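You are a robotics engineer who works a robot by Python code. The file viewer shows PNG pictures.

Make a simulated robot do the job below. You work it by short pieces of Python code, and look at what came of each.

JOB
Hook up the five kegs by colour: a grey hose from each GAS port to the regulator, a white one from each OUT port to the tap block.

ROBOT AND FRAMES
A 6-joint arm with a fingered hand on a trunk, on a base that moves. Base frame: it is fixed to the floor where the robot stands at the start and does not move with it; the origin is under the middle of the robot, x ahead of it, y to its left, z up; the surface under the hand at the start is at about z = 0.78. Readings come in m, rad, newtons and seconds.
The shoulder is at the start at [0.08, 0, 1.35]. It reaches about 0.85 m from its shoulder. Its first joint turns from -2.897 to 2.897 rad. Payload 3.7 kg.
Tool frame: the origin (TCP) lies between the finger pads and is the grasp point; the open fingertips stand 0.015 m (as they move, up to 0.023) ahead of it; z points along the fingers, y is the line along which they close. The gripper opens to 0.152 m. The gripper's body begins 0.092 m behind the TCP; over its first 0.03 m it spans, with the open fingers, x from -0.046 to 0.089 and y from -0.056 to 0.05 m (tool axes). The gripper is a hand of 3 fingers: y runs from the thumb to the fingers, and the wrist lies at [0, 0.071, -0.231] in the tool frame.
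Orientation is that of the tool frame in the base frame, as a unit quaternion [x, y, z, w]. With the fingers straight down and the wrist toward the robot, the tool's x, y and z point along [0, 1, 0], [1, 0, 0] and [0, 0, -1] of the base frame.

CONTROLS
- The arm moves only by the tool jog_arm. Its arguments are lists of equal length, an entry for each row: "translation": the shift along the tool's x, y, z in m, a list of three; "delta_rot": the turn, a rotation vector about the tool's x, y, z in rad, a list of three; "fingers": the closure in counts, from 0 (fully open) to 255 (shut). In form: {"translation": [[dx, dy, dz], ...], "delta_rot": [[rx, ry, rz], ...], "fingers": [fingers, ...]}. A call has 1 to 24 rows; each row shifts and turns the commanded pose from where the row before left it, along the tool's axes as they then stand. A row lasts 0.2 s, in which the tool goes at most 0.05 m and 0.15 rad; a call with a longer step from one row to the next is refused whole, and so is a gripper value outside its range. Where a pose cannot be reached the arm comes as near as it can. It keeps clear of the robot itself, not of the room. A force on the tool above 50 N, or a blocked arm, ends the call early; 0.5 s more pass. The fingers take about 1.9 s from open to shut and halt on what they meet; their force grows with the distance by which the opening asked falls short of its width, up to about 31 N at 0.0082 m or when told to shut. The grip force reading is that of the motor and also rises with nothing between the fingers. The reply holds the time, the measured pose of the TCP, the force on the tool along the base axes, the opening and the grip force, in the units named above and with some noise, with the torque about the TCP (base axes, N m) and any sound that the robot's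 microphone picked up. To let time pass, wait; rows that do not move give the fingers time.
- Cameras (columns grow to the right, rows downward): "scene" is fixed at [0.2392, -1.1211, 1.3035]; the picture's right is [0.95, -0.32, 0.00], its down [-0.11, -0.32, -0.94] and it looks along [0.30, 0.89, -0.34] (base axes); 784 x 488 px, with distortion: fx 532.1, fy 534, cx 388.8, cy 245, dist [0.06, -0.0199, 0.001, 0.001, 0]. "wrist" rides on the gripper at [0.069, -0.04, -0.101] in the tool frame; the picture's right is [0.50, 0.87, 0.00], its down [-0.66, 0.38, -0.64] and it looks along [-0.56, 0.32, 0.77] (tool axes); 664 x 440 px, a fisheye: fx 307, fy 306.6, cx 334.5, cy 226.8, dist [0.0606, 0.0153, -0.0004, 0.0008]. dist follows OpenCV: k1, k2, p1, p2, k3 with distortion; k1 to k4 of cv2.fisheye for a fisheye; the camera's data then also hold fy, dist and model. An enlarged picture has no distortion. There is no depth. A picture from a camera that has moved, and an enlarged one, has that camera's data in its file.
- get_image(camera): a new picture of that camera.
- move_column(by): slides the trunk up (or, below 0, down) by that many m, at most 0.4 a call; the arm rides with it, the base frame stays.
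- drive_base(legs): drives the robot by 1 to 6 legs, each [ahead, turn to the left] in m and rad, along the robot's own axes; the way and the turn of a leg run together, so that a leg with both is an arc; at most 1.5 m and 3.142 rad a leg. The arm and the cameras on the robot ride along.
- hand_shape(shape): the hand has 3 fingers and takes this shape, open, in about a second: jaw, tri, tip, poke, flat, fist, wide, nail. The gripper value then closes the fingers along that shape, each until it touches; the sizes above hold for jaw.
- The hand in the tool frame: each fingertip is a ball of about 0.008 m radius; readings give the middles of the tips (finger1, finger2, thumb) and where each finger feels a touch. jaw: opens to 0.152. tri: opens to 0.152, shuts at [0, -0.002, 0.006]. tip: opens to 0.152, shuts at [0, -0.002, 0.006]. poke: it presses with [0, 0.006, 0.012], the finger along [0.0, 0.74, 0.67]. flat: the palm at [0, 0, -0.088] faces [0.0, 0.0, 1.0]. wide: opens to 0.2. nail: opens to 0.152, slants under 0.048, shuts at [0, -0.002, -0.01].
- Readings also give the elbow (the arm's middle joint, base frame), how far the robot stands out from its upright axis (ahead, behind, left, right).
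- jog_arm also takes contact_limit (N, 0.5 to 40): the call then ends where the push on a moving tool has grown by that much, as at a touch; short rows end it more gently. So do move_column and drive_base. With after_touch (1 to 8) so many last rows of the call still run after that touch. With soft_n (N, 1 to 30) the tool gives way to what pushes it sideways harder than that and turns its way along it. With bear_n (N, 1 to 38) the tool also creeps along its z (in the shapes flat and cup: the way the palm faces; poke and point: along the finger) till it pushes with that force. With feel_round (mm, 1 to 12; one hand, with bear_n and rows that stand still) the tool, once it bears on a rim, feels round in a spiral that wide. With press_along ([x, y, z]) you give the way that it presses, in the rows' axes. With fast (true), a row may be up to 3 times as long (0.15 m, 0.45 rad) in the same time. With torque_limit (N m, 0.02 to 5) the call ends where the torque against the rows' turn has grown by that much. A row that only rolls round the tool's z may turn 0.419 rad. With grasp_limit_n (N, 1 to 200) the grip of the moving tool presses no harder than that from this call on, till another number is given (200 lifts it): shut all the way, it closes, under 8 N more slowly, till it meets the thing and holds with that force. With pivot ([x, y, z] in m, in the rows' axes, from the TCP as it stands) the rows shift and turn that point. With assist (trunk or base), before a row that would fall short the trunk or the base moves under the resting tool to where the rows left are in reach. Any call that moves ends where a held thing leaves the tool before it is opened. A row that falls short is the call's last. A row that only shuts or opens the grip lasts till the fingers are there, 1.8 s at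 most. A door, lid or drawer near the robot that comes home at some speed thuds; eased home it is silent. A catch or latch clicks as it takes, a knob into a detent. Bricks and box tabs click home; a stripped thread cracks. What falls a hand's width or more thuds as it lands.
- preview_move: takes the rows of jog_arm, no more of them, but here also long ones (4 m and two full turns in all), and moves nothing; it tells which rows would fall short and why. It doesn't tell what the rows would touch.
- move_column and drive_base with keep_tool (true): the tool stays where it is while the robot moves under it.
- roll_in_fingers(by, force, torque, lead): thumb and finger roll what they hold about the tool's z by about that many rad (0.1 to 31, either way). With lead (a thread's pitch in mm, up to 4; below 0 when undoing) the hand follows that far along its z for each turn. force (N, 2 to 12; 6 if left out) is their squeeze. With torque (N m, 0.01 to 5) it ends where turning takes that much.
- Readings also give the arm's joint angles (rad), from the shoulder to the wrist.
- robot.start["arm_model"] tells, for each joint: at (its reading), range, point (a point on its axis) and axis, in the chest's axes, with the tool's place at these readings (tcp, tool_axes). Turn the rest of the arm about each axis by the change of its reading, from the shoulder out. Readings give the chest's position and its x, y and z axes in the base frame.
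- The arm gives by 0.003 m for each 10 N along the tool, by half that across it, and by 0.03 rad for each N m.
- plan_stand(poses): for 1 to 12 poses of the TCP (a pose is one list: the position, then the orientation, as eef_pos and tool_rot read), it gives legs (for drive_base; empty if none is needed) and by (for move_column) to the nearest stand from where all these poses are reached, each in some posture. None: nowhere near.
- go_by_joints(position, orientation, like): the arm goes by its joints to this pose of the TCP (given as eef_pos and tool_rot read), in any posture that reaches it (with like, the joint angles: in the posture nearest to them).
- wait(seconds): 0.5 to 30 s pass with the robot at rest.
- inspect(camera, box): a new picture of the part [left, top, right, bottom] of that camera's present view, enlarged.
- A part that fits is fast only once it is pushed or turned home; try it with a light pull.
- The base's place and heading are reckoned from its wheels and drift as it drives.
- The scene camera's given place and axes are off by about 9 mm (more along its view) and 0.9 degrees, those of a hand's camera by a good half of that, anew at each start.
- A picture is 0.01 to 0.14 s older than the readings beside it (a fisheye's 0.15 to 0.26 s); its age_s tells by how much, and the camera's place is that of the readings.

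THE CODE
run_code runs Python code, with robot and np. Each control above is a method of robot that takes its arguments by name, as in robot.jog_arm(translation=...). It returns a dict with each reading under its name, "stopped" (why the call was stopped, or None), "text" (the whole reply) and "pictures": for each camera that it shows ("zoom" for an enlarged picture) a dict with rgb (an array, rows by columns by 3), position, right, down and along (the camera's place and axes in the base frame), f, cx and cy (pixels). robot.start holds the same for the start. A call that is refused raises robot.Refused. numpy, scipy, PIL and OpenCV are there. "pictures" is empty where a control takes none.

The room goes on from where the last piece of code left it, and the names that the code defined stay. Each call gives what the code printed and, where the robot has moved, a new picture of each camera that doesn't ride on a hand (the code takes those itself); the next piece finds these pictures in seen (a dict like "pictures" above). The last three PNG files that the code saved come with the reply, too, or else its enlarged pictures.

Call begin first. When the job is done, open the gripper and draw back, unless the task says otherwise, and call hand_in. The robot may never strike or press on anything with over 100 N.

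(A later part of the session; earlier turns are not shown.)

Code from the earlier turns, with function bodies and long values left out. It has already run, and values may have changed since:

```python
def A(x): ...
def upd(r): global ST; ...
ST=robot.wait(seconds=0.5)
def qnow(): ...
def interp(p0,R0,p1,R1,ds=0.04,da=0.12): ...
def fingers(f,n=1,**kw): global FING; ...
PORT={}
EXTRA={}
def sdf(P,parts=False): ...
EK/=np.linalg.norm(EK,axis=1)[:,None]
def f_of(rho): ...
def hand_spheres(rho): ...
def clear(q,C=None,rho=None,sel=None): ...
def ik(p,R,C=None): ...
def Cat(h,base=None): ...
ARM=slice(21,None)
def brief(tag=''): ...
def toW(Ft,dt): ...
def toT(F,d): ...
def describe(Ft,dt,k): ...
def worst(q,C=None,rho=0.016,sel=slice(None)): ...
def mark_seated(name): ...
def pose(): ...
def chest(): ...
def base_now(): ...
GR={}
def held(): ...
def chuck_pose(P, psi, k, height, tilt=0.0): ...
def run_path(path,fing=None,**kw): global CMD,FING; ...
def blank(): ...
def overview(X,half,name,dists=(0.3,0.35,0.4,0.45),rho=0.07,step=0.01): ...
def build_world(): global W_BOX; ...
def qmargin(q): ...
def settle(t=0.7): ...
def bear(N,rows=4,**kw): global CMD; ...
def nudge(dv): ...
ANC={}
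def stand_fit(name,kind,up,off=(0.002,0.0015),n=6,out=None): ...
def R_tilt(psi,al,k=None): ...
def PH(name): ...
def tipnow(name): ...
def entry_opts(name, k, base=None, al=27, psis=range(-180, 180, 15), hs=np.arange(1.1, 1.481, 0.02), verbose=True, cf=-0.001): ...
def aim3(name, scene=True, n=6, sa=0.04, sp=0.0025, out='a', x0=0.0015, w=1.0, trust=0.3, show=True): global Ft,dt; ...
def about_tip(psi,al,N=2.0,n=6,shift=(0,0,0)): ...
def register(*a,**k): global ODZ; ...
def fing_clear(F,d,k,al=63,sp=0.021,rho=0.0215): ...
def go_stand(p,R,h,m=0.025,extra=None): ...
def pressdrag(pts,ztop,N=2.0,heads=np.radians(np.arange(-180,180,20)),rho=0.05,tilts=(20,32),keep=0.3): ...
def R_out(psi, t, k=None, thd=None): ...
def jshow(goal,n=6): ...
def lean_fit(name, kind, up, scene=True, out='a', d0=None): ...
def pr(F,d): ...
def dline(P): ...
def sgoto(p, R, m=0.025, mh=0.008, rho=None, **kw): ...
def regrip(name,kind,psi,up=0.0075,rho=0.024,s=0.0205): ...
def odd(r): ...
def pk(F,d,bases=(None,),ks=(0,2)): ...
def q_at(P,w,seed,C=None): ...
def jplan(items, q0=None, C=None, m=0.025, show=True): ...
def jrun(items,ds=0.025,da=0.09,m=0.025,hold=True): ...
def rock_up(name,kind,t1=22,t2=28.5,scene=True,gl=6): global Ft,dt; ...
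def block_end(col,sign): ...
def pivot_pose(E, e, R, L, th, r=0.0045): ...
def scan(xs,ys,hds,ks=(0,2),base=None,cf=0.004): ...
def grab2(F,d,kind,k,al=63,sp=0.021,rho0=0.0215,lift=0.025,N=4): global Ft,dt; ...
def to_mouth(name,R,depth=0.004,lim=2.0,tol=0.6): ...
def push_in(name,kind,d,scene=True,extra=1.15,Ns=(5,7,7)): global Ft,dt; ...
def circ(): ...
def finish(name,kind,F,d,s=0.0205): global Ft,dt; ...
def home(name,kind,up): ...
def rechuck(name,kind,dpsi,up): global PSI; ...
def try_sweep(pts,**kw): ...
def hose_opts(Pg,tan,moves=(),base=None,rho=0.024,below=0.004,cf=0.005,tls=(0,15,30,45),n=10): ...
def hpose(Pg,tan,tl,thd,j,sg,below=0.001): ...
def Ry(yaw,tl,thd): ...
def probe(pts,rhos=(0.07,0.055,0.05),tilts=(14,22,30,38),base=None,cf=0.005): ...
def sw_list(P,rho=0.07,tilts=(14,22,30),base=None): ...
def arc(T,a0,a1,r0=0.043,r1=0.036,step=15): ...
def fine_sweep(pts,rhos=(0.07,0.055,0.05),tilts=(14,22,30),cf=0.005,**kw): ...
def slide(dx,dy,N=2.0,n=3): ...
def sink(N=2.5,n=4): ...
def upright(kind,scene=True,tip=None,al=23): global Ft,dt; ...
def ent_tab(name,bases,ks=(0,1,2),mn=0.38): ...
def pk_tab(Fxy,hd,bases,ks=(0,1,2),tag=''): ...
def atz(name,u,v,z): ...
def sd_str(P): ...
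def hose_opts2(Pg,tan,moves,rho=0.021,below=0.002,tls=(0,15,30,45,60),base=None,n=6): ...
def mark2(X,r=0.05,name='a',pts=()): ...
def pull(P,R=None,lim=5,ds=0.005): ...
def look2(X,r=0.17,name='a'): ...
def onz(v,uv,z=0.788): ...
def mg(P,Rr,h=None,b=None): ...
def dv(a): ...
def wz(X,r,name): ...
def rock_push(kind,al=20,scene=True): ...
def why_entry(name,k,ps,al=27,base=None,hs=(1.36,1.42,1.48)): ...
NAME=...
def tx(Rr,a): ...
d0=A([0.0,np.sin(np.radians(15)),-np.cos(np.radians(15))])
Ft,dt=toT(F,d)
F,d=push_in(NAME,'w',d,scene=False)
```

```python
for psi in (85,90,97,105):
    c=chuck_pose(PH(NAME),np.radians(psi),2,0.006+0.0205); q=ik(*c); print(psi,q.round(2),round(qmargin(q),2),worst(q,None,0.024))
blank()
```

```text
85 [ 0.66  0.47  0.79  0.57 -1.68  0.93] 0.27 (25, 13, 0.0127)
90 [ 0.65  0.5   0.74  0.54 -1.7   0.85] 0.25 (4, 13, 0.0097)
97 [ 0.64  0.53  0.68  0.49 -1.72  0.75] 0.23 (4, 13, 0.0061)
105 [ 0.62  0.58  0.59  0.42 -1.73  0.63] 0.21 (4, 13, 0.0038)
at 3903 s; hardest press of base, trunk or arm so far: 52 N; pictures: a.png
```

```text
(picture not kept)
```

```python
PSI=np.radians(90)
regrip(NAME,'w',PSI,0.006); F,d=stand_fit(NAME,'w',0.006,ANC[NAME,'w'][:2],out='b'); print((F-PH(NAME))*1000,d)
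```

```text
open F [0.21, -0.01, 0.08] open 0.0319 grip 0.0 rho [23.9 24.3 25. ] tz [ -9.9 -10.2  -9.8] h [77.6 77.3 62.5] touch []
chuck pose (4, 13, 0.0097) 0.24
upright F [0.19, 0.13, -0.07] open 0.0319 grip 0.0 rho [23.9 24.3 25. ] tz [ -9.9 -10.2  -9.8] h [76.  76.3 75.6] touch []
  fit 100 tip [ 656.9 -124.7  821.2] [-0.0213 -0.0329 -0.9992] [(100, 106, 134)] []
  fit 96 tip [ 656.9 -124.7  821.2] [-0.0223 -0.0332 -0.9992] [(96, 104, 133)] []
standing [-0.4  1.9  5.9] [-0.021 -0.033 -0.999]
[-0.3522 -0.4877  5.9361] [-0.0213 -0.0329 -0.9992]
at 3910 s; hardest press of base, trunk or arm so far: 52 N; pictures: scene, a.png, b.png
```

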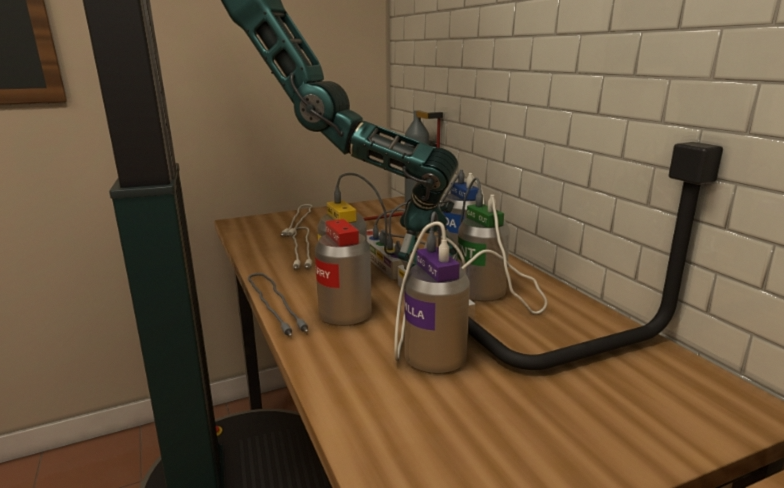

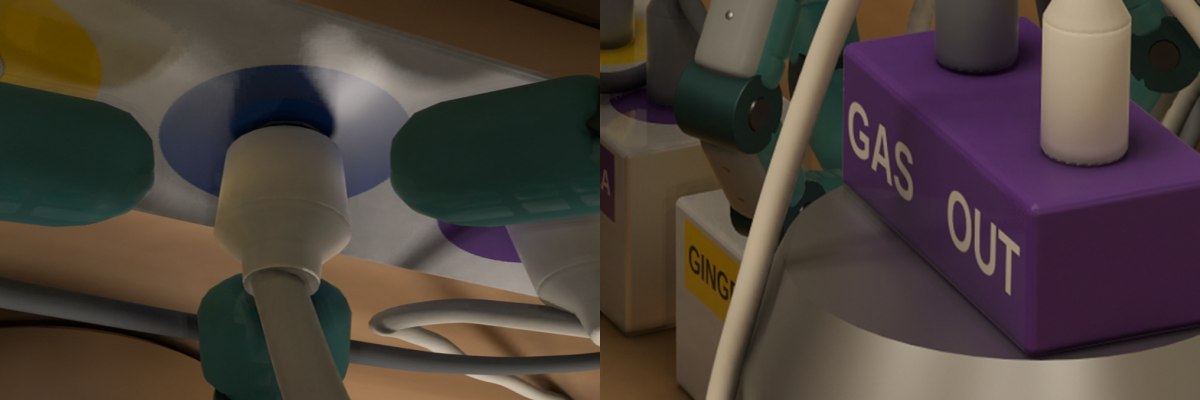

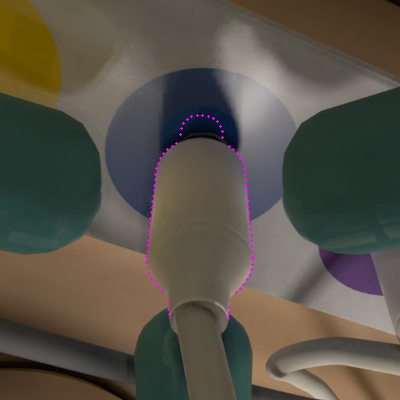

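```python
sn=finish(NAME,'w',F,d); print(sn)
if sn:
    nudge([0,0,0.0015]); fingers(f_of(0.024),2,grasp_limit_n=5); settle(0.5); brief('open')
    im=robot.get_image(camera='wrist')['pictures']['wrist']['rgb']
    from PIL import Image
    Image.fromarray(im).resize((1328,880)).save('a.png')
```

```text
chuck F [0.01, -0.34, 0.32] open 0.0116 grip 4.7 rho [15.4 13.  14. ] tz [-9.9 -9.4 -9.9] h [76.  75.5 75.8] touch [[8, 4, -10], [-7, 4, -11], [1, -7, -10]]
chuck F [-0.05, -0.92, 0.13] open 0.0111 grip 9.7 rho [13.2 12.6 13.3] tz [ -9.1 -10.8  -9.3] h [75.  76.7 75. ] touch [[8, 3, -8], [-6, 4, -9], [0, -7, -10]]
centre off [ 0.4 -0.3] [-0.05 -0.92]
6N tip xy [-0.5  1.3] depth 9.9 tilt 0.0 F [-0.42, -0.58, 4.99] grip 31.1 0.0099 []
12N tip xy [0.9 1.1] depth 10.8 tilt 0.2 F [-1.43, -0.26, 10.33] grip 31.1 0.0101 []
21N tip xy [0.  0.4] depth 15.1 tilt 0.4 F [-2.78, 0.1, 17.22] grip 31.0 0.0108 ['heard: snap']
    {'heard': 'snap'} None
pressed F [-2.78, 0.1, 17.22] open 0.0108 grip 31.0 rho [14.5 13.9 13.4] tz [-10.  -11.  -10.8] h [70.5 71.4 70.9] touch [[9, 3, -4], [-6, 4, -4], [3, -7, -5]]
eased tip xy [-1.3  1.2] depth 15.1 tilt 0.1 F [-2.15, -1.4, 5.49] grip 31.3 0.0097 []
SNAP
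True
open F [-0.03, 0.32, 0.08] open 0.034 grip 0.1 rho [25.8 24.1 25. ] tz [ -9.9  -9.7 -10.5] h [71.5 71.2 71.7] touch []
at 3922 s; hardest press of base, trunk or arm so far: 52 N; pictures: scene, a.png
```

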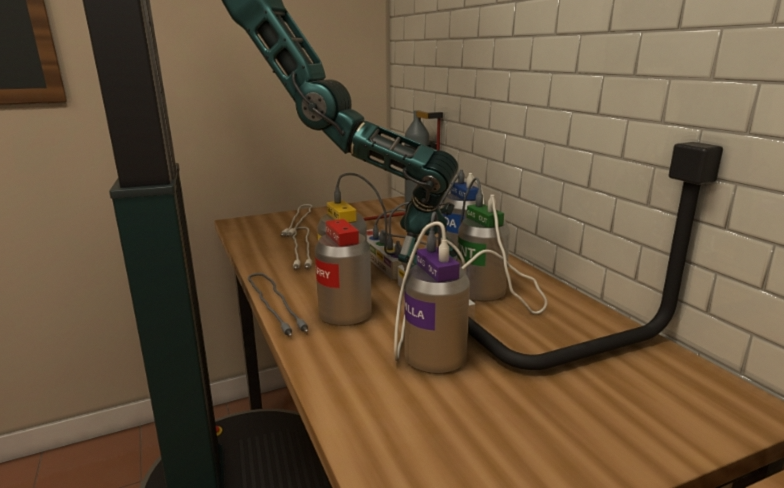

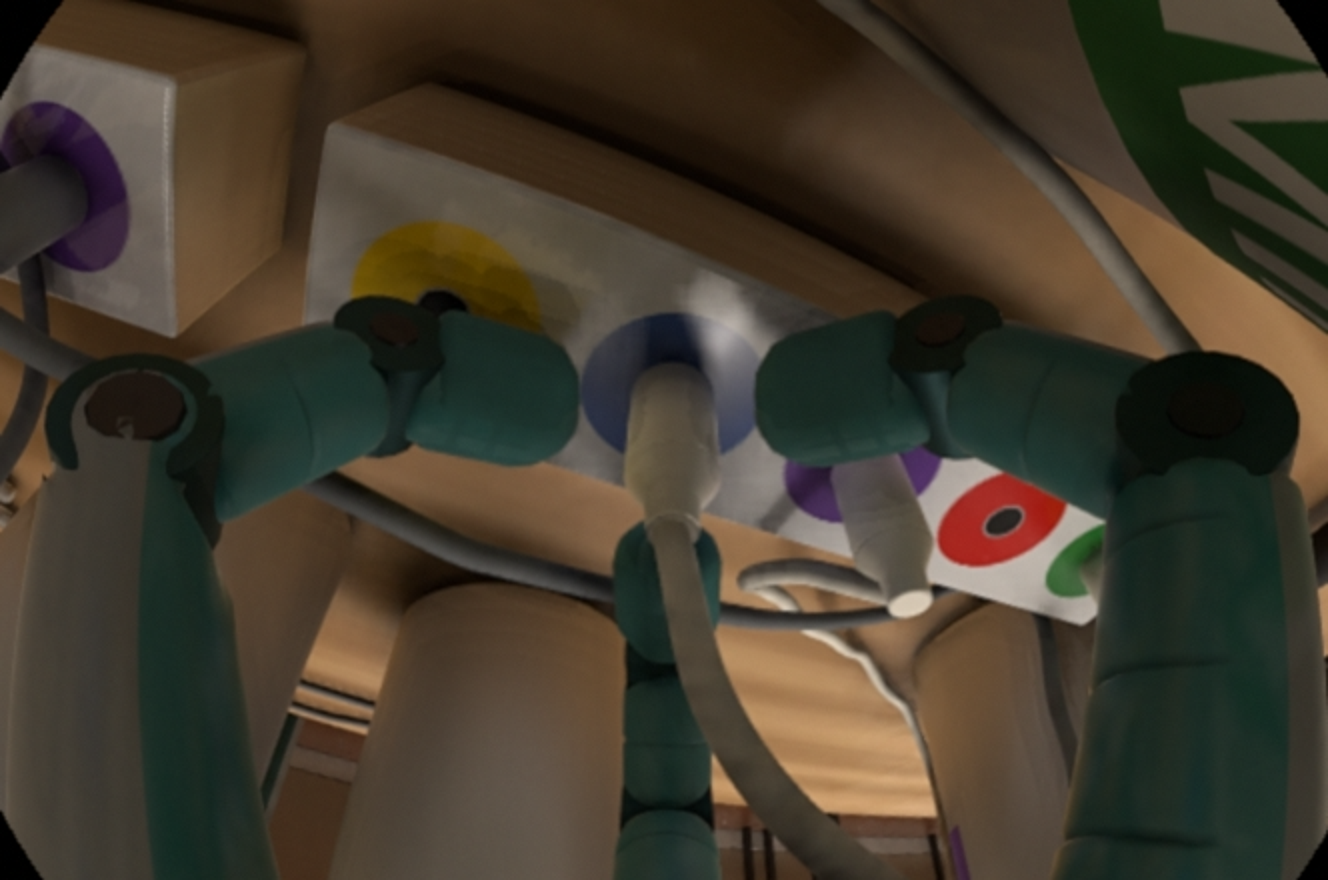

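```python
def wshot(name='a',sc=2):
    im=robot.get_image(camera='wrist')['pictures']['wrist']['rgb']
    Image.fromarray(im).resize((int(664*sc),int(440*sc))).save(name+'.png')
mark_seated(NAME)
p,R=pose(); r=run_path(interp(p,R,p+[0,0,0.06],R,0.005),contact_limit=3); brief('up'); print(r['stopped'])
wshot('a',1.5)
fingers(f_of(0.045),2); p,R=pose(); print(qmargin(ik(p+[0,0,0.06],R))); r=run_path(interp(p,R,p+[0,0,0.05],R,0.005),contact_limit=3); settle(0.5); brief('up'); print(r['stopped'])
wshot('b',1.5)
```

```text
up F [-0.3, -0.7, 0.4] open 0.034 grip 0.1 rho [25.8 24.1 25. ] tz [ -9.9  -9.7 -10.5] h [132.3 132.  132.5] touch []
None
-0.18112081569619853
REACH ['row 6 (row 6: joint 5 at its end (1 is at the shoulder); short by 0.005 m and 0.0 rad)']
up F [-0.09, -0.5, 0.13] open 0.0737 grip 0.1 rho [45.  45.4 44.3] tz [5.4 5.5 6.7] h [139.3 139.2 137.3] touch []
reach
at 3929 s; hardest press of base, trunk or arm so far: 52 N; pictures: scene, a.png, b.png
```

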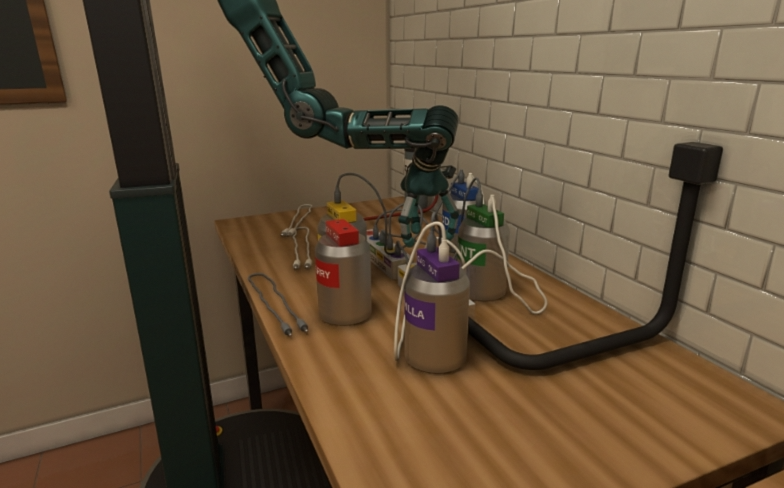

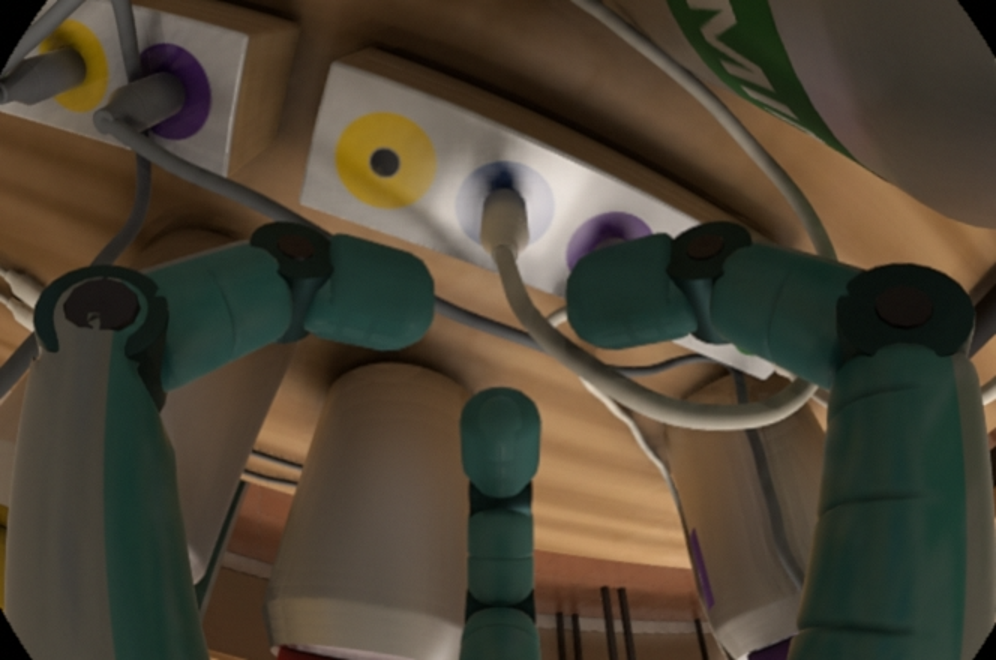

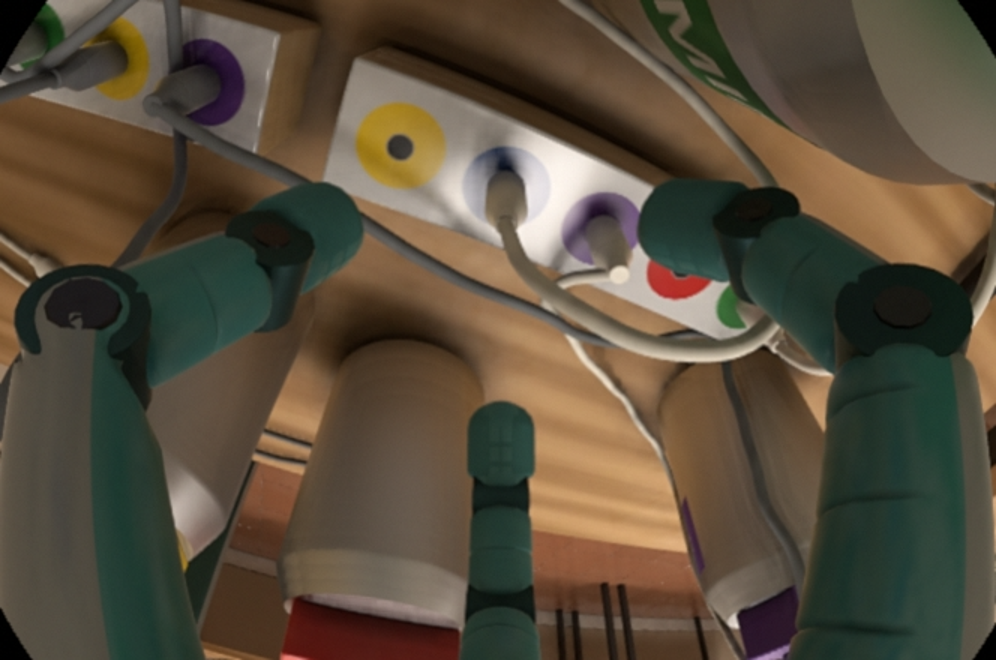

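```python
p,R=pose(); print(p, EXTRA.keys() if hasattr(EXTRA,'keys') else EXTRA)
for dg in (10,20,30):
    print(dg,[mg(p+[0,0,z],tx(R,dg)) for z in (0.02,0.06,0.12,0.18)])
blank()
```

```text
[ 0.6593 -0.1215  0.9244] dict_keys(['tap_green', 'out_green', 'tap_purple', 'out_purple', 'gas_purple', 'reg_purple', 'gas_green', 'reg_green', 'gas_blue', 'reg_blue', 'gas_yellow', 'reg_yellow', 'g2a', 'g2b', 'out_blue', 'tap_blue'])
10 [(-0.08, 1.0), (-0.19, 1.1), (-0.33, 1.3), (-0.45, 1.5)]
20 [(-0.01, 0.9), (-0.12, 1.0), (-0.26, 1.2), (-0.37, 1.4)]
30 [(0.06, 0.7), (-0.04, 0.8), (-0.17, 1.0), (-0.28, 1.3)]
at 3929 s; hardest press of base, trunk or arm so far: 52 N; pictures: a.png
```

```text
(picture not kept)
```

```python
b=base_now(); print(b,chest()[0])
for dx in (0,-0.05,-0.1,-0.15):
    bb=(b[0]+dx,b[1],b[2])
    for dg in (0,15,30):
        print(dx,dg,[mg(p+[0,0,z],tx(R,dg),None,bb) for z in (0.0,0.06,0.12,0.18,0.24)], round(clear(ik(p,tx(R,dg),Cat(chest()[0][2],bb)),Cat(chest()[0][2],bb),0.045,ARM),3))
blank()
```

```text
[ 0.2376  0.0685 -0.0122] [0.2378 0.0695 1.4776]
0 0 [(-0.06, 1.1), (-0.24, 1.2), (-0.39, 1.4), (-0.52, 1.6), (-0.61, 1.9)] 0.039
0 15 [(0.01, 0.9), (-0.15, 1.1), (-0.3, 1.3), (-0.41, 1.5), (-0.5, 1.7)] 0.064
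0 30 [(0.11, 0.7), (-0.04, 0.9), (-0.17, 1.1), (-0.28, 1.3), (-0.36, 1.5)] 0.067
-0.05 0 [(0.07, 1.1), (-0.13, 1.2), (-0.29, 1.4), (-0.42, 1.6), (-0.52, 1.8)] 0.039
-0.05 15 [(0.11, 0.9), (-0.06, 1.1), (-0.2, 1.3), (-0.32, 1.4), (-0.42, 1.7)] 0.064
-0.05 30 [(0.21, 0.7), (0.06, 0.9), (-0.07, 1.1), (-0.19, 1.3), (-0.28, 1.5)] 0.067
-0.1 0 [(0.05, 1.0), (0.02, 1.2), (-0.16, 1.3), (-0.3, 1.5), (-0.41, 1.6)] 0.039
-0.1 15 [(0.24, 0.9), (0.05, 1.1), (-0.1, 1.2), (-0.22, 1.4), (-0.32, 1.6)] 0.064
-0.1 30 [(0.32, 0.7), (0.16, 0.9), (0.02, 1.1), (-0.09, 1.2), (-0.19, 1.4)] 0.067
Traceback (most recent call last):
  File "code544", line 5, in <module>
    print(dx,dg,[mg(p+[0,0,z],tx(R,dg),None,bb) for z in (0.0,0.06,0.12,0.18,0.24)], round(clear(ik(p,tx(R,dg),Cat(chest()[0][2],bb)),Cat(chest()[0][2],bb),0.045,ARM),3))
                                                                                           ~~~~~^^^^^^^^^^^^^^^^^^^^^^^^^^^^^^^^^^^^^^^^^^^^^^^^^^^^^^^^^^^^^^^^^^^^^^
  File "code18", line 61, in clear
    P,r=body(q,C,rho); d=sdf(P)-r
        ~~~~^^^^^^^^^
  File "code18", line 54, in body
    p,R,ps,ax=fk(q,True); H=hand_spheres(max(rho,0.012))
              ~~^^^^^^^^
  File "code3", line 12, in fk
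    Ri=rodr(AX[i],q[i]-Q0[i]); t=t+R@(PT[i]-Ri@PT[i]); R=R@Ri
                  ~^^^
TypeError: 'NoneType' object is not subscriptable
at 3929 s; hardest press of base, trunk or arm so far: 52 N; pictures: none, as the robot has not moved
```

```python
fingers(f_of(0.035),2)
p,R=pose(); pull(p+[0,0,0.005],tx(R,25),lim=3)
r=upd(robot.drive_base(legs=[[-0.1,0.0]],keep_tool=True)); CMD=None; print(r['stopped'],odd(r),base_now()); settle(0.6)
p,R=pose(); print(p,qnow().round(2))
for dg in (0,10,20,30):
    print(dg,[mg(p+[dx,0,z],tx(R,dg)) for dx,z in ((0,0.06),(0,0.12),(0.0,0.18),(0.03,0.24))])
wshot('a',1.5)
```

```text
pulled F [0.21, 0.15, -0.19] open 0.0542 grip 0.0 rho [33.5 34.9 35.5] tz [-4.6 -6.3 -6.3] h [167.2 144.1 155.7] touch []
[ 0.6589 -0.122   0.9305]
None {} [ 0.1327  0.0718 -0.0102]
[ 0.6594 -0.1227  0.9285] [ 0.64  0.41  1.14  0.78 -1.68  0.81]
0 [(0.1, 1.0), (-0.04, 1.1), (-0.16, 1.3), (-0.2, 1.4)]
10 [(0.18, 0.8), (0.05, 1.0), (-0.06, 1.2), (-0.1, 1.3)]
20 [(0.27, 0.6), (0.15, 0.8), (0.05, 1.0), (0.01, 1.2)]
30 [(0.33, 0.4), (0.24, 0.6), (0.15, 0.8), (0.13, 1.0)]
at 3937 s; hardest press of base, trunk or arm so far: 52 N; pictures: scene, a.png
```

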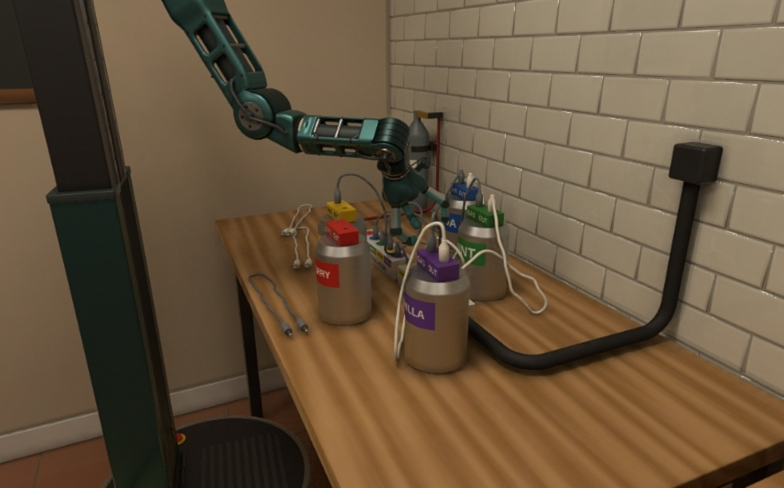

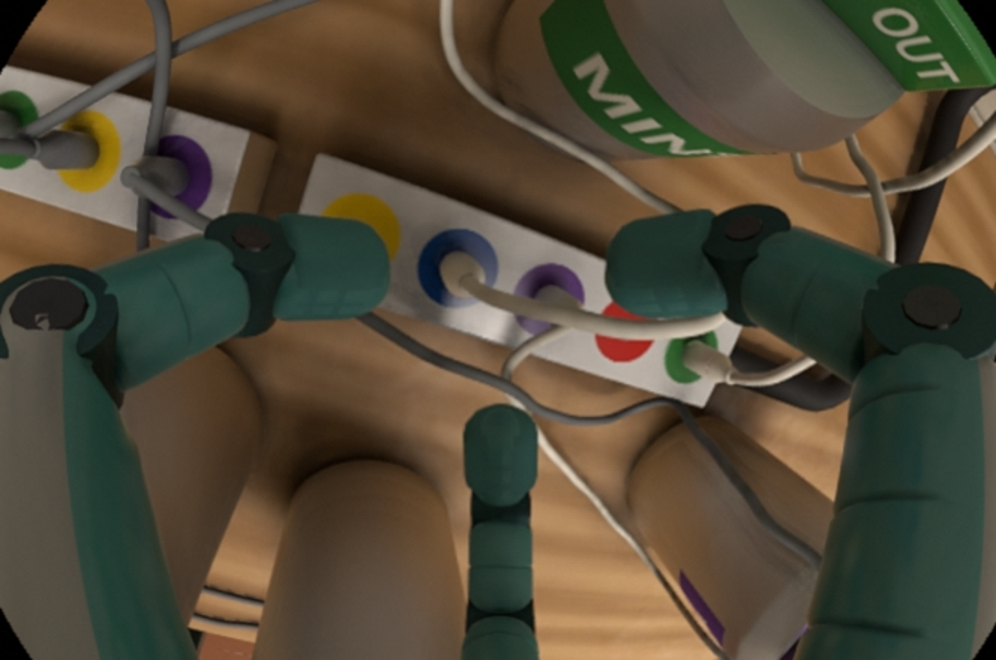

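```python
p,R=pose(); pull(p+[0,0,0.07],tx(R,10),lim=3); w1=robot.get_image(camera='wrist')['pictures']['wrist']; Image.fromarray(w1['rgb']).resize((1328,880)).save('a.png')
pull(p+[0,0,0.16],tx(R,25),lim=3); w2=robot.get_image(camera='wrist')['pictures']['wrist']; Image.fromarray(w2['rgb']).resize((1328,880)).save('b.png')
```

```text
pulled F [0.29, -0.2, 0.1] open 0.0542 grip 0.1 rho [33.5 34.9 35.5] tz [-4.6 -6.3 -6.3] h [239.1 206.8 223. ] touch []
[ 0.6599 -0.1225  0.9983]
pulled F [-0.25, 0.35, -0.1] open 0.0542 grip 0.2 rho [33.5 34.9 35.5] tz [-4.6 -6.3 -6.3] h [333.8 289.9 312.5] touch []
[ 0.6597 -0.1228  1.0884]
at 3945 s; hardest press of base, trunk or arm so far: 52 N; pictures: scene, a.png, b.png
```

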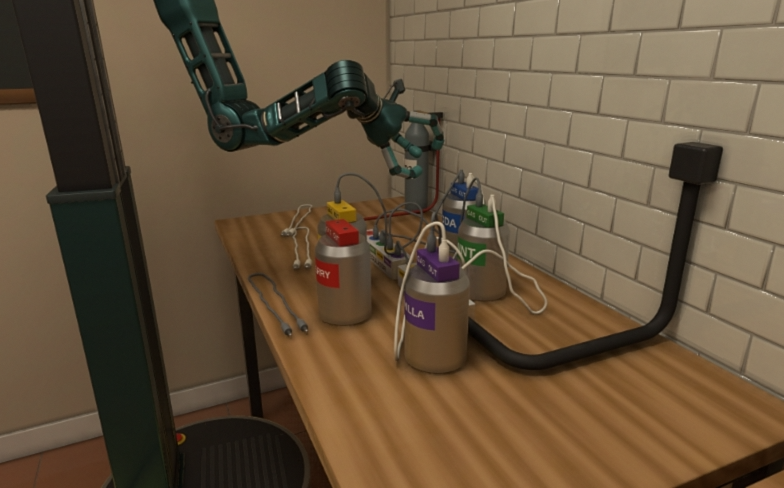

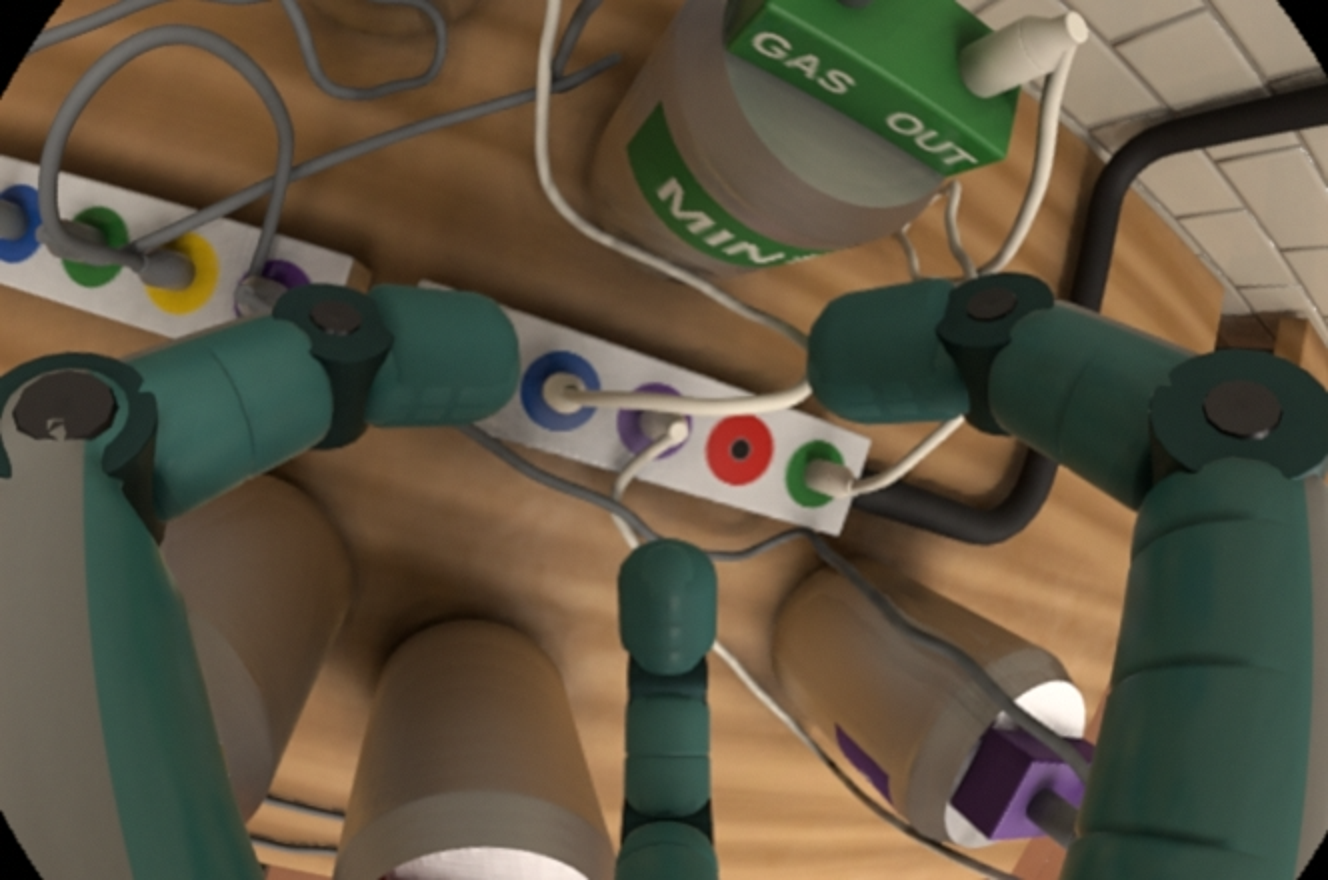

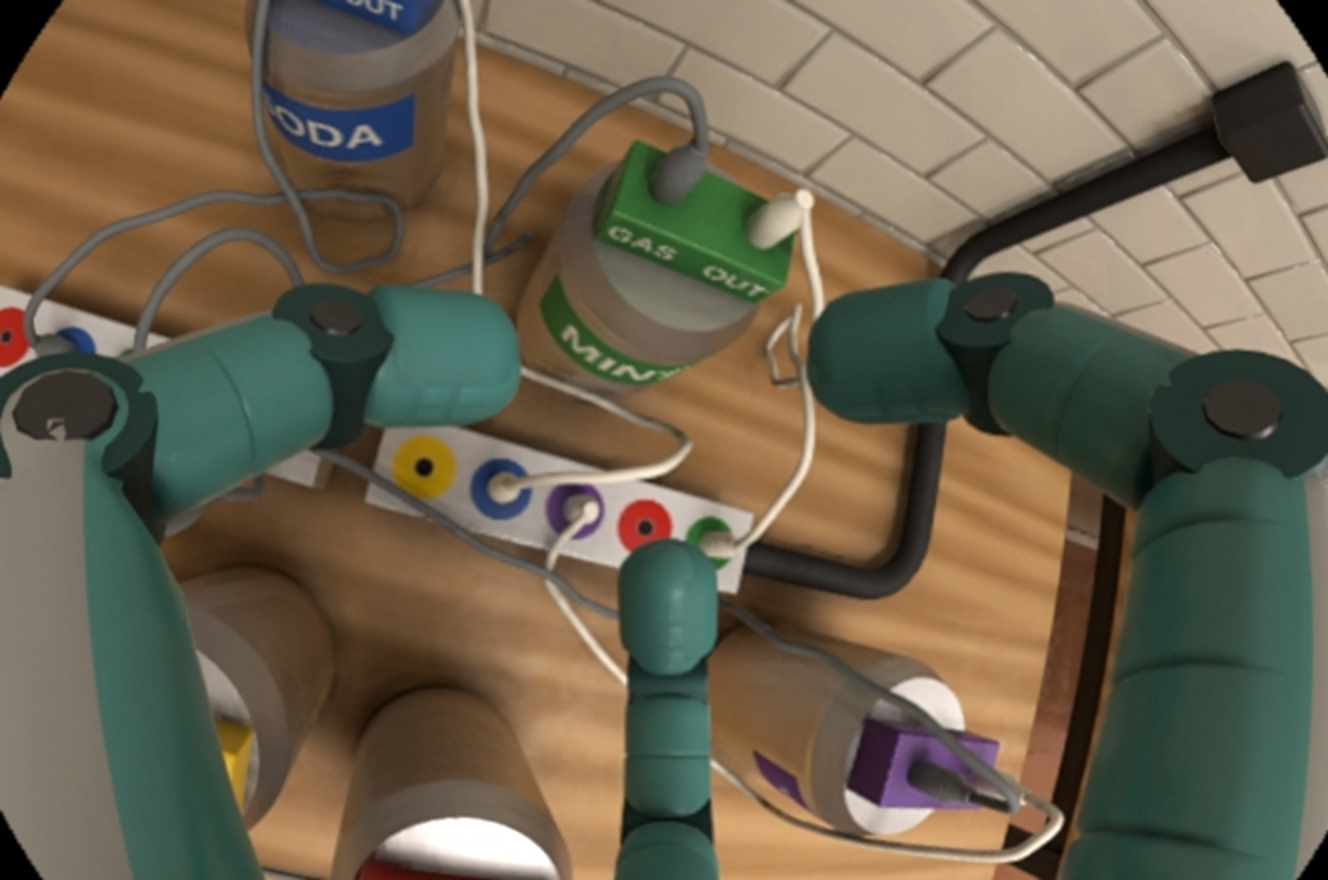

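```python
blank()
```

```text
    if scene:
        o,r=ray(vs[0],hw); H0=o+r*(PH(name)[2]-o[2])/r[2]; va=anchored(vs[1],name,'s'); hs0=pj(va,P[None])[0]; o2,r2=ray(vs[1],hs0); X=o2+r2*((H0-o2)@r2)
        vraw=vs[1]; vs[1]=dict(vs[1]); vs[1]['position']=vs[1]['position']+(H0-X); print('   scene pre-shift',np.round((H0-X)*1000,1))
        hs=hs0; H2,gap=tri(vs[0],hw,v2[1],hs); msg='tri gap %.1f'%(gap*1000)
        if gap<0.0025 and abs(H2[2]-P[2])<0.004: H=H2
        else: msg+=' (rejected %s)'%np.round((H2-P)*1000,1)
    ANC[name,'w']=H-P; e=F+PINL*d-H
    print('  ',info,np.round(sh*1000,1).tolist(),'fresh' if fresh else 'old',msg,'hole',np.round((H-P)*1000,1),'tip-hole',np.round(e*1000,1),'tilt %.1f'%np.degrees(np.arccos(-d[2])))
    if show:
        P0=PORT[name]; PORT[name]=H; sheet([ringed(v,F,d,name) for v in v2],out+'.png',len(v2)); PORT[name]=P0
    return e

at 3945 s; hardest press of base, trunk or arm so far: 52 N; pictures: a.png
```

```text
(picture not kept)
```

```python
import time
t0=time.time()
B=[(x,y,0) for y in (0.07,-0.06,-0.2) for x in (0.08,0.16,0.23)]
ent_tab('tap_yellow',B); print(time.time()-t0)
ent_tab('tap_red',B+[(0.12,-0.32,0),(0.2,-0.32,0),(0.16,0.2,0)]); print(time.time()-t0)
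blank()
```

```text
tap_yellow (0.08, 0.07) k0:-120 k1:-165
tap_yellow (0.16, 0.07) k0:-120 k1:-165,-150 k2:-60
tap_yellow (0.23, 0.07) k1:-165 k2:-60
tap_yellow (0.08, -0.06) k1:-165,-150 k2:-60,75
tap_yellow (0.16, -0.06) k0:-120 k1:-165,-150,-135 k2:-60,75,105,120
tap_yellow (0.23, -0.06) k1:-150,-135 k2:-60,75,105
tap_yellow (0.08, -0.2) k1:-165,-150,-135,-120 k2:75
tap_yellow (0.16, -0.2) k1:-165,-150,-135,-120 k2:-60,75,105,120
tap_yellow (0.23, -0.2) k1:-135,-120 k2:-60,75,105,120
4.170360088348389
tap_red (0.08, 0.07) k1:120
tap_red (0.16, 0.07) k1:120
tap_red (0.23, 0.07) k1:120
tap_red (0.08, -0.06) 
tap_red (0.16, -0.06) 
tap_red (0.23, -0.06) k0:120
tap_red (0.08, -0.2) 
tap_red (0.16, -0.2) k1:120 k2:120
tap_red (0.23, -0.2) 
tap_red (0.12, -0.32) k1:120
tap_red (0.2, -0.32) k1:120 k2:120
tap_red (0.16, 0.2) k1:120
6.8414857387542725
at 3945 s; hardest press of base, trunk or arm so far: 52 N; pictures: a.png
```

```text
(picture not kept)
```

```python
def hand_only(name,k,al,ps):
    GR['k']=k; pin=-EK[k]*0.0078+A([0,0,-0.0105]); dd_=lambda a:np.cos(np.radians(a))*A([0,0,1.])+np.sin(np.radians(a))*EK[k]
    H=hand_spheres(0.016); Hs=H.copy(); Hs[7*k:7*k+7]=hand_spheres(0.010)[7*k:7*k+7]
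    R=R_tilt(np.radians(ps),al,k); g0=(PORT[name]-[0,0,0.003]-R@(pin+0.034*dd_(56)),R); R1=R_tilt(np.radians(ps),al-7,k); g1=(PORT[name]-[0,0,0.008]-R1@(pin+0.033*dd_(al-7)),R1)
    d0=sdf(g0[0]+H[:,:3]@R.T)-H[:,3]; d1=sdf(g1[0]+Hs[:,:3]@R1.T)-Hs[:,3]
    return min(d0[:21].min(),d1[:21].min()),min(d0[21:].min(),d1[21:].min())
for name in ('tap_red','tap_yellow'):
  for k in (0,1,2):
    for al in (22,27):
        s=[]
        for ps in range(-180,180,6):
            a,b=hand_only(name,k,al,ps)
            if a>-0.001 and b>0.008: s.append('%d(%d,%d)'%(ps,a*1000,b*1000))
        print(name,k,al,' '.join(s))
blank()
```

```text
tap_red 0 22 -108(0,21) -60(0,12) 72(0,19) 120(0,27)
tap_red 0 27 -114(1,9) -60(0,17) 72(0,10) 120(0,21) 126(0,23)
tap_red 1 22 -108(0,35) -60(0,39) 72(0,27) 120(0,39)
tap_red 1 27 -114(1,26) -108(0,28) -60(0,37) -54(0,38) 66(1,16) 72(0,23) 120(0,37) 126(0,39)
tap_red 2 22 -108(0,25) 120(0,14)
tap_red 2 27 -114(1,26) -108(0,19) 120(0,20) 126(0,27)
tap_yellow 0 22 -168(1,19) -162(4,19) -156(4,22) -150(4,26) -144(4,30) -138(4,28) -132(4,27) -126(4,29) -120(4,27) -114(4,17) -108(0,8) -36(4,14) -30(4,14) -24(4,14) -18(4,15) -12(4,17) -6(4,12) 0(1,9) 72(2,21) 78(4,12)
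tap_yellow 0 27 -156(1,12) -150(1,19) -144(1,27) -138(1,24) -132(1,22) -126(1,23) -120(1,25) -114(1,22) -108(0,12) 66(1,27) 72(1,25) 78(1,15)
tap_yellow 1 22 -168(1,41) -162(4,46) -156(4,52) -150(4,52) -144(4,50) -138(4,49) -132(4,47) -126(4,45) -120(4,43) -114(4,41) -108(0,39) -60(0,15) -54(4,11) -48(4,8) -42(4,8) -36(4,10) -30(4,13) -24(4,14) -18(4,15) -12(4,17) -6(4,21) 0(1,25)
tap_yellow 1 27 -168(0,36) -162(1,42) -156(1,48) -150(1,50) -144(1,49) -138(1,47) -132(1,46) -126(1,43) -120(1,41) -114(1,38) -108(0,36) -60(0,9) -12(1,10) -6(1,14) 0(0,18) 66(1,12)
tap_yellow 2 22 -126(4,13) -120(4,17) -114(4,16) -108(0,16) -60(0,29) -54(4,24) -48(4,21) -42(4,17) -36(4,15) -30(4,14) -24(4,14) -18(4,14) 72(2,38) 78(4,44) 84(3,42) 90(0,40) 102(0,37) 108(4,36) 114(4,36) 120(2,36)
tap_yellow 2 27 -126(1,14) -120(1,11) -114(1,11) -108(0,13) -60(0,24) -54(1,18) -48(1,14) -42(1,10) 66(1,34) 72(1,40) 78(1,36) 84(1,32) 108(1,22) 114(1,22) 120(1,22) 126(1,23)
at 3945 s; hardest press of base, trunk or arm so far: 52 N; pictures: a.png
```

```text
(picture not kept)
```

```python
t0=time.time()
PS=(-114,-110,-60,-56,68,72,122,126)
for b in [(x,y,0) for y in (0.2,0.07,-0.06,-0.2,-0.32) for x in (0.08,0.16,0.23)]:
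    row=[]
    for k in (0,1,2):
        o=entry_opts('tap_red',k,b,al=26,psis=PS,verbose=False,hs=np.arange(1.2,1.481,0.04)); o=[x for x in o if x[0]>0.25]
        if o: row.append('k%d:'%k+','.join('%d(%.2f)'%(x[1],x[0]) for x in o))
    print(b[:2],' '.join(row))
print(time.time()-t0); blank()
```

```text
(0.08, 0.2) k1:122(0.41),126(0.38)
(0.16, 0.2) k1:122(0.42),126(0.45)
(0.23, 0.2) k1:122(0.37),126(0.38)
(0.08, 0.07) k1:122(0.47),126(0.44)
(0.16, 0.07) k1:122(0.48),126(0.46) k2:-114(0.34),-110(0.34),126(0.26)
(0.23, 0.07) k0:122(0.35),126(0.39) k1:68(0.35),72(0.39),122(0.44),126(0.42) k2:-114(0.47),-110(0.44)
(0.08, -0.06) k0:122(0.32),126(0.37) k1:68(0.42),72(0.45),122(0.30),126(0.44) k2:-114(0.31),-110(0.30)
(0.16, -0.06) k0:122(0.40),126(0.45) k1:68(0.42),72(0.45),122(0.43),126(0.43) k2:-114(0.46),-110(0.42),122(0.26),126(0.28)
(0.23, -0.06) k0:122(0.44),126(0.45) k1:68(0.42),72(0.45) k2:-114(0.47),-110(0.44),122(0.29),126(0.31)
(0.08, -0.2) k1:68(0.37),72(0.45),122(0.26) k2:-114(0.27),-110(0.27),122(0.26),126(0.30)
(0.16, -0.2) k0:126(0.27) k1:68(0.42),72(0.45),122(0.32) k2:-114(0.45),-110(0.41),122(0.43),126(0.45)
(0.23, -0.2) k0:126(0.26) k1:68(0.42),72(0.45) k2:-114(0.42),-110(0.41),122(0.33),126(0.35)
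(0.08, -0.32) k1:72(0.27),122(0.42),126(0.39) k2:122(0.28),126(0.30)
(0.16, -0.32) k1:68(0.30),72(0.36),122(0.48),126(0.46) k2:-114(0.37),-110(0.34),122(0.37),126(0.39)
(0.23, -0.32) k1:68(0.33),72(0.39),122(0.35),126(0.31) k2:-114(0.35),-110(0.34),122(0.42),126(0.44)
5.3213207721710205
at 3945 s; hardest press of base, trunk or arm so far: 52 N; pictures: a.png
```

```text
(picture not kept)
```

```python
EXTRA['w2a']=(A([0.658,-0.126,0.868]),A([0.668,-0.16,0.90]),0.004); build_world()
p,R=pose(); pull(p+[0,0,0.08],R,lim=3)
b=overview((0.46,0.30),0.26,'a',dists=(0.4,0.45,0.5),step=0.02); print(b); wshot('b',1.5)
```

```text
pulled F [-0.32, -0.03, -0.08] open 0.0542 grip 0.0 rho [33.5 34.9 35.5] tz [-4.6 -6.3 -6.3] h [413.6 369.7 392.3] touch []
[ 0.6612 -0.1226  1.1682]
(np.float64(1.4456599977356077), array([-0.2067, -0.1018,  2.105 ,  1.2645, -1.8556,  1.2837]), 0.4, 0)
at 3955 s; hardest press of base, trunk or arm so far: 52 N; pictures: scene, a.png, b.png
```

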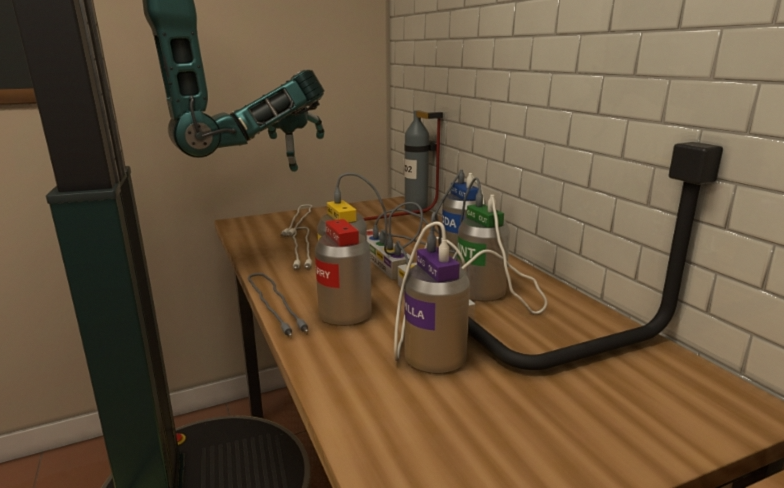

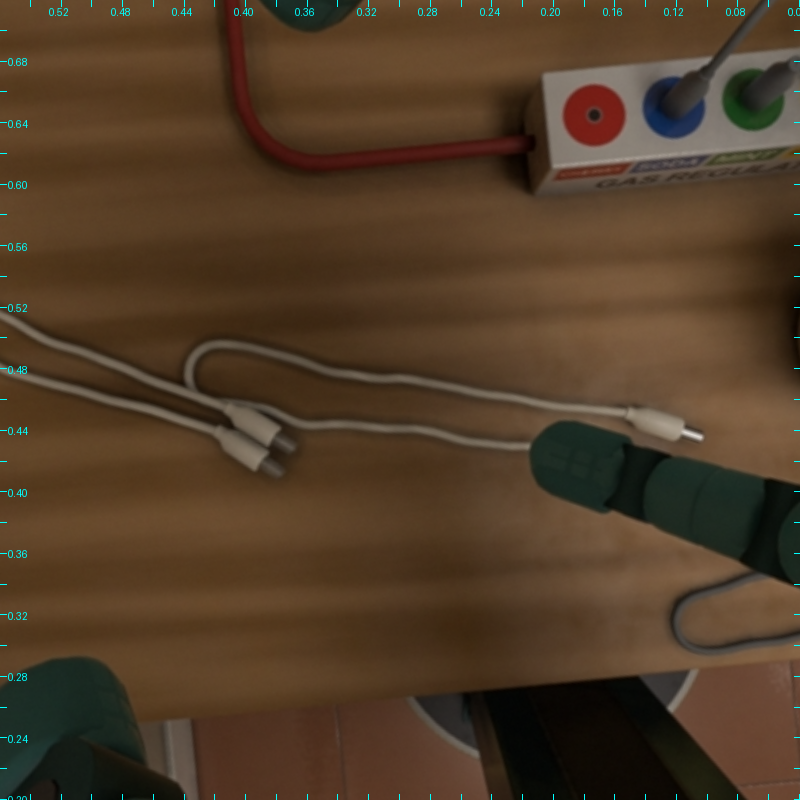

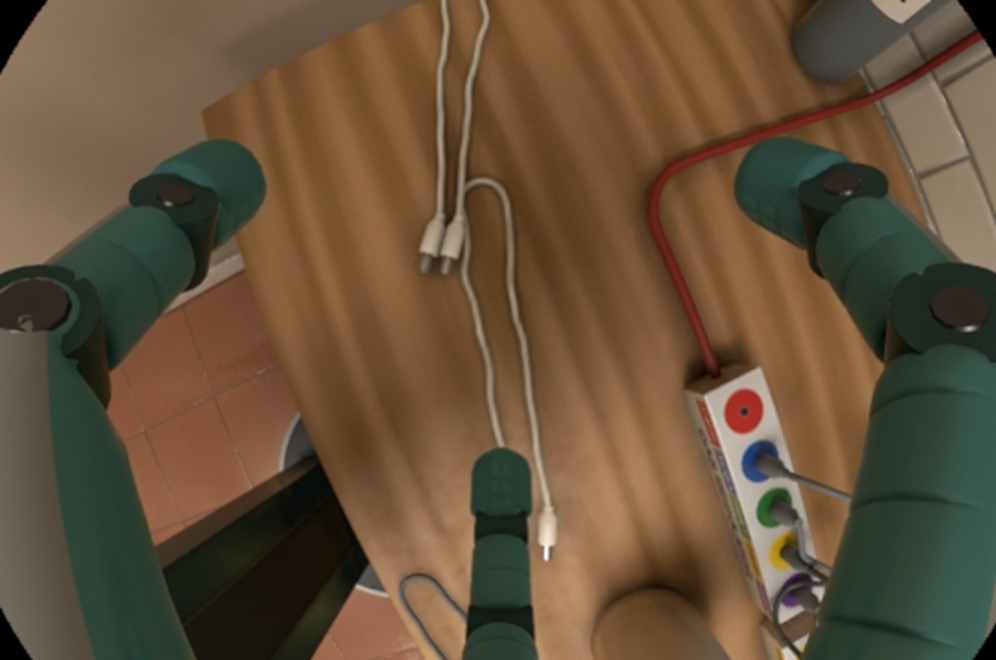

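```python
B=[(x,y,0) for y in (0.2,0.07,-0.06) for x in (-0.08,0.0,0.08)]
for nm in ('out_yellow','out_red','gas_red'): ent_tab(nm,B)
B2=[(x,y,0) for y in (0.2,0.07,-0.06) for x in (-0.08,0.0,0.06,0.13)]
pk_tab((0.444,0.118),-103,B2); pk_tab((0.375,0.125),-110,B2); pk_tab((0.43,0.38),-115,B2)
blank()
```

```text
out_yellow (-0.08, 0.2) k0:-105,-90,135 k1:120,135 k2:-105,-90,-75
out_yellow (0.0, 0.2) k0:-105,-90,135 k1:120,135 k2:-105,-90,-75
out_yellow (0.08, 0.2) k0:-105,-90,135 k2:-75
out_yellow (-0.08, 0.07) k0:-105,-90,-75,135 k1:135 k2:-105,-90,-75
out_yellow (0.0, 0.07) k0:-105,-90,-75 k1:135
out_yellow (0.08, 0.07) k0:-105,-90
out_yellow (-0.08, -0.06) k0:-105,-90,-75 k2:-90,-75
out_yellow (0.0, -0.06) k0:-105,-90,-75
out_yellow (0.08, -0.06) k0:-90,-75
out_red (-0.08, 0.2) k0:-180,-150,-135,-120,105,120,135,150,165 k1:-180,45,60,75,105,120,135,150,165
out_red (0.0, 0.2) k0:-180,-150,-135,-120,-105,90,105,120,135,150,165 k1:-180,15,30,45,60,90,105,120,135,150,165 k2:-165,-135,-120,-105,-90,-75,-15,0,15,30,45,75
out_red (0.08, 0.2) k0:-150,-135,-120,-105,90,105,120,135,150,165 k1:15,30,45,90,105,120,135,150,165 k2:-135,-120,-105,-90,-75,-30,-15,0,15,30
out_red (-0.08, 0.07) k0:-180,-165,-135,-120,-105,-90,120,135,150,165 k1:-180,-165,30,45,60,75,105,120,135,150,165 k2:-135,-120,-105,-90,-75,-60,-45,0,15,30,45,60,75,90
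out_red (0.0, 0.07) k0:-180,-165,-135,-120,-105,-90,120,135,150,165 k1:-180,30,45,60,75,105,120,135,150,165 k2:-105,-90,-75,-60,0,15,30,45
out_red (0.08, 0.07) k0:-180,-135,-120,-105,120,135,150,165 k1:30,45,60,105,120,135,150,165 k2:-75,-60,-15,0
out_red (-0.08, -0.06) k0:-180,-165,-150,-120,-105,-90,-75,135,150,165 k1:-180,-165,-150,45,60,75,90,120,135,150,165 k2:-90,-75,-60,-45,15,30,45,60,75
out_red (0.0, -0.06) k0:-180,-165,-150,-120,-105,-90,-75,135,150,165 k1:-180,-165,45,60,75,90,120,135,150,165 k2:-60,-45,15,30
out_red (0.08, -0.06) k0:-120,-105,-90,135 k1:60,75
gas_red (-0.08, 0.2) k0:-180,-135,-120,-105,105,120,135,150,165 k1:-180,30,45,60,75,105,120,135,150,165 k2:-120,-105,-90,15,30,45
gas_red (0.0, 0.2) k0:-180,-150,-135,-120,-105,105,120,135,150,165 k1:-180,15,30,45,60,90,105,120,135,150,165 k2:-135,-120,-105,-90,-75,-60,-15,0,15,30,45,60
gas_red (0.08, 0.2) k0:-180,-150,-135,-120,-105,105,120,135,150,165 k1:0,15,30,45,60,90,105,120,135,150,165 k2:-105,-90,-75,-15,0,15
gas_red (-0.08, 0.07) k0:-180,-165,-120,-105,-90,120,135,150,165 k1:-180,-165,30,45,60,75,120,135,150,165 k2:-120,-105,-90,-75,-60,-45,0,15,30,45,60,75
gas_red (0.0, 0.07) k0:-180,-165,-135,-120,-105,-90,120,135,150,165 k1:-180,30,45,60,75,105,120,135,150,165 k2:-90,-75,-60,0,15,30
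gas_red (0.08, 0.07) k0:-135,-120,-105,120,135,150 k1:30,45,60,75,150,165
gas_red (-0.08, -0.06) k0:-180,-165,-150,-105,-90,-75,-60,135,150,165 k1:-180,-165,-150,45,60,75,90,135,150,165 k2:-90,-75,-60,-45,-30,15,30,45,60
gas_red (0.0, -0.06) k0:-180,-165,-150,-105,-90,-75,150,165 k1:-180,-165,60,75,90,135,150,165 k2:-45,-30,15
gas_red (0.08, -0.06) k0:-105,-90 k1:60,75
 (0.444, 0.118) -103 fing (0.0582, 25, 14) (-0.08, 0.2)k0(1.24) (0.0, 0.2)k0(1.28) (0.06, 0.2)k0(1.24)k2(1.44) (0.13, 0.2)k2(1.48) (-0.08, 0.07)k0(1.16) (0.06, 0.07)k0(1.48) (0.0, -0.06)k0(1.40) (0.06, -0.06)k0(1.44) (0.13, -0.06)k0(1.48)k1(1.44)
 (0.375, 0.125) -110 fing (0.066, 25, 14) (-0.08, 0.2)k0(1.24) (0.0, 0.2)k0(1.24) (-0.08, 0.07)k0(1.44) (0.0, 0.07)k0(1.48) (0.06, 0.07)k0(1.48)k1(1.48) (0.13, 0.07)k1(1.48) (-0.08, -0.06)k0(1.36) (0.0, -0.06)k0(1.44) (0.06, -0.06)k0(1.44)k1(1.44) (0.13, -0.06)k0(1.48)k1(1.48)
 (0.43, 0.38) -115 fing (0.0965, 18, 27) (-0.08, 0.2)k0(1.32) (0.0, 0.2)k0(1.40) (0.06, 0.2)k0(1.44) (0.13, 0.2)k0(1.48)k1(1.44) (-0.08, 0.07)k0(1.12) (0.0, 0.07)k0(1.24) (0.06, 0.07)k0(1.32) (0.13, 0.07)k0(1.36)k1(1.36) (0.13, -0.06)k0(1.16)
at 3955 s; hardest press of base, trunk or arm so far: 52 N; pictures: a.png
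```

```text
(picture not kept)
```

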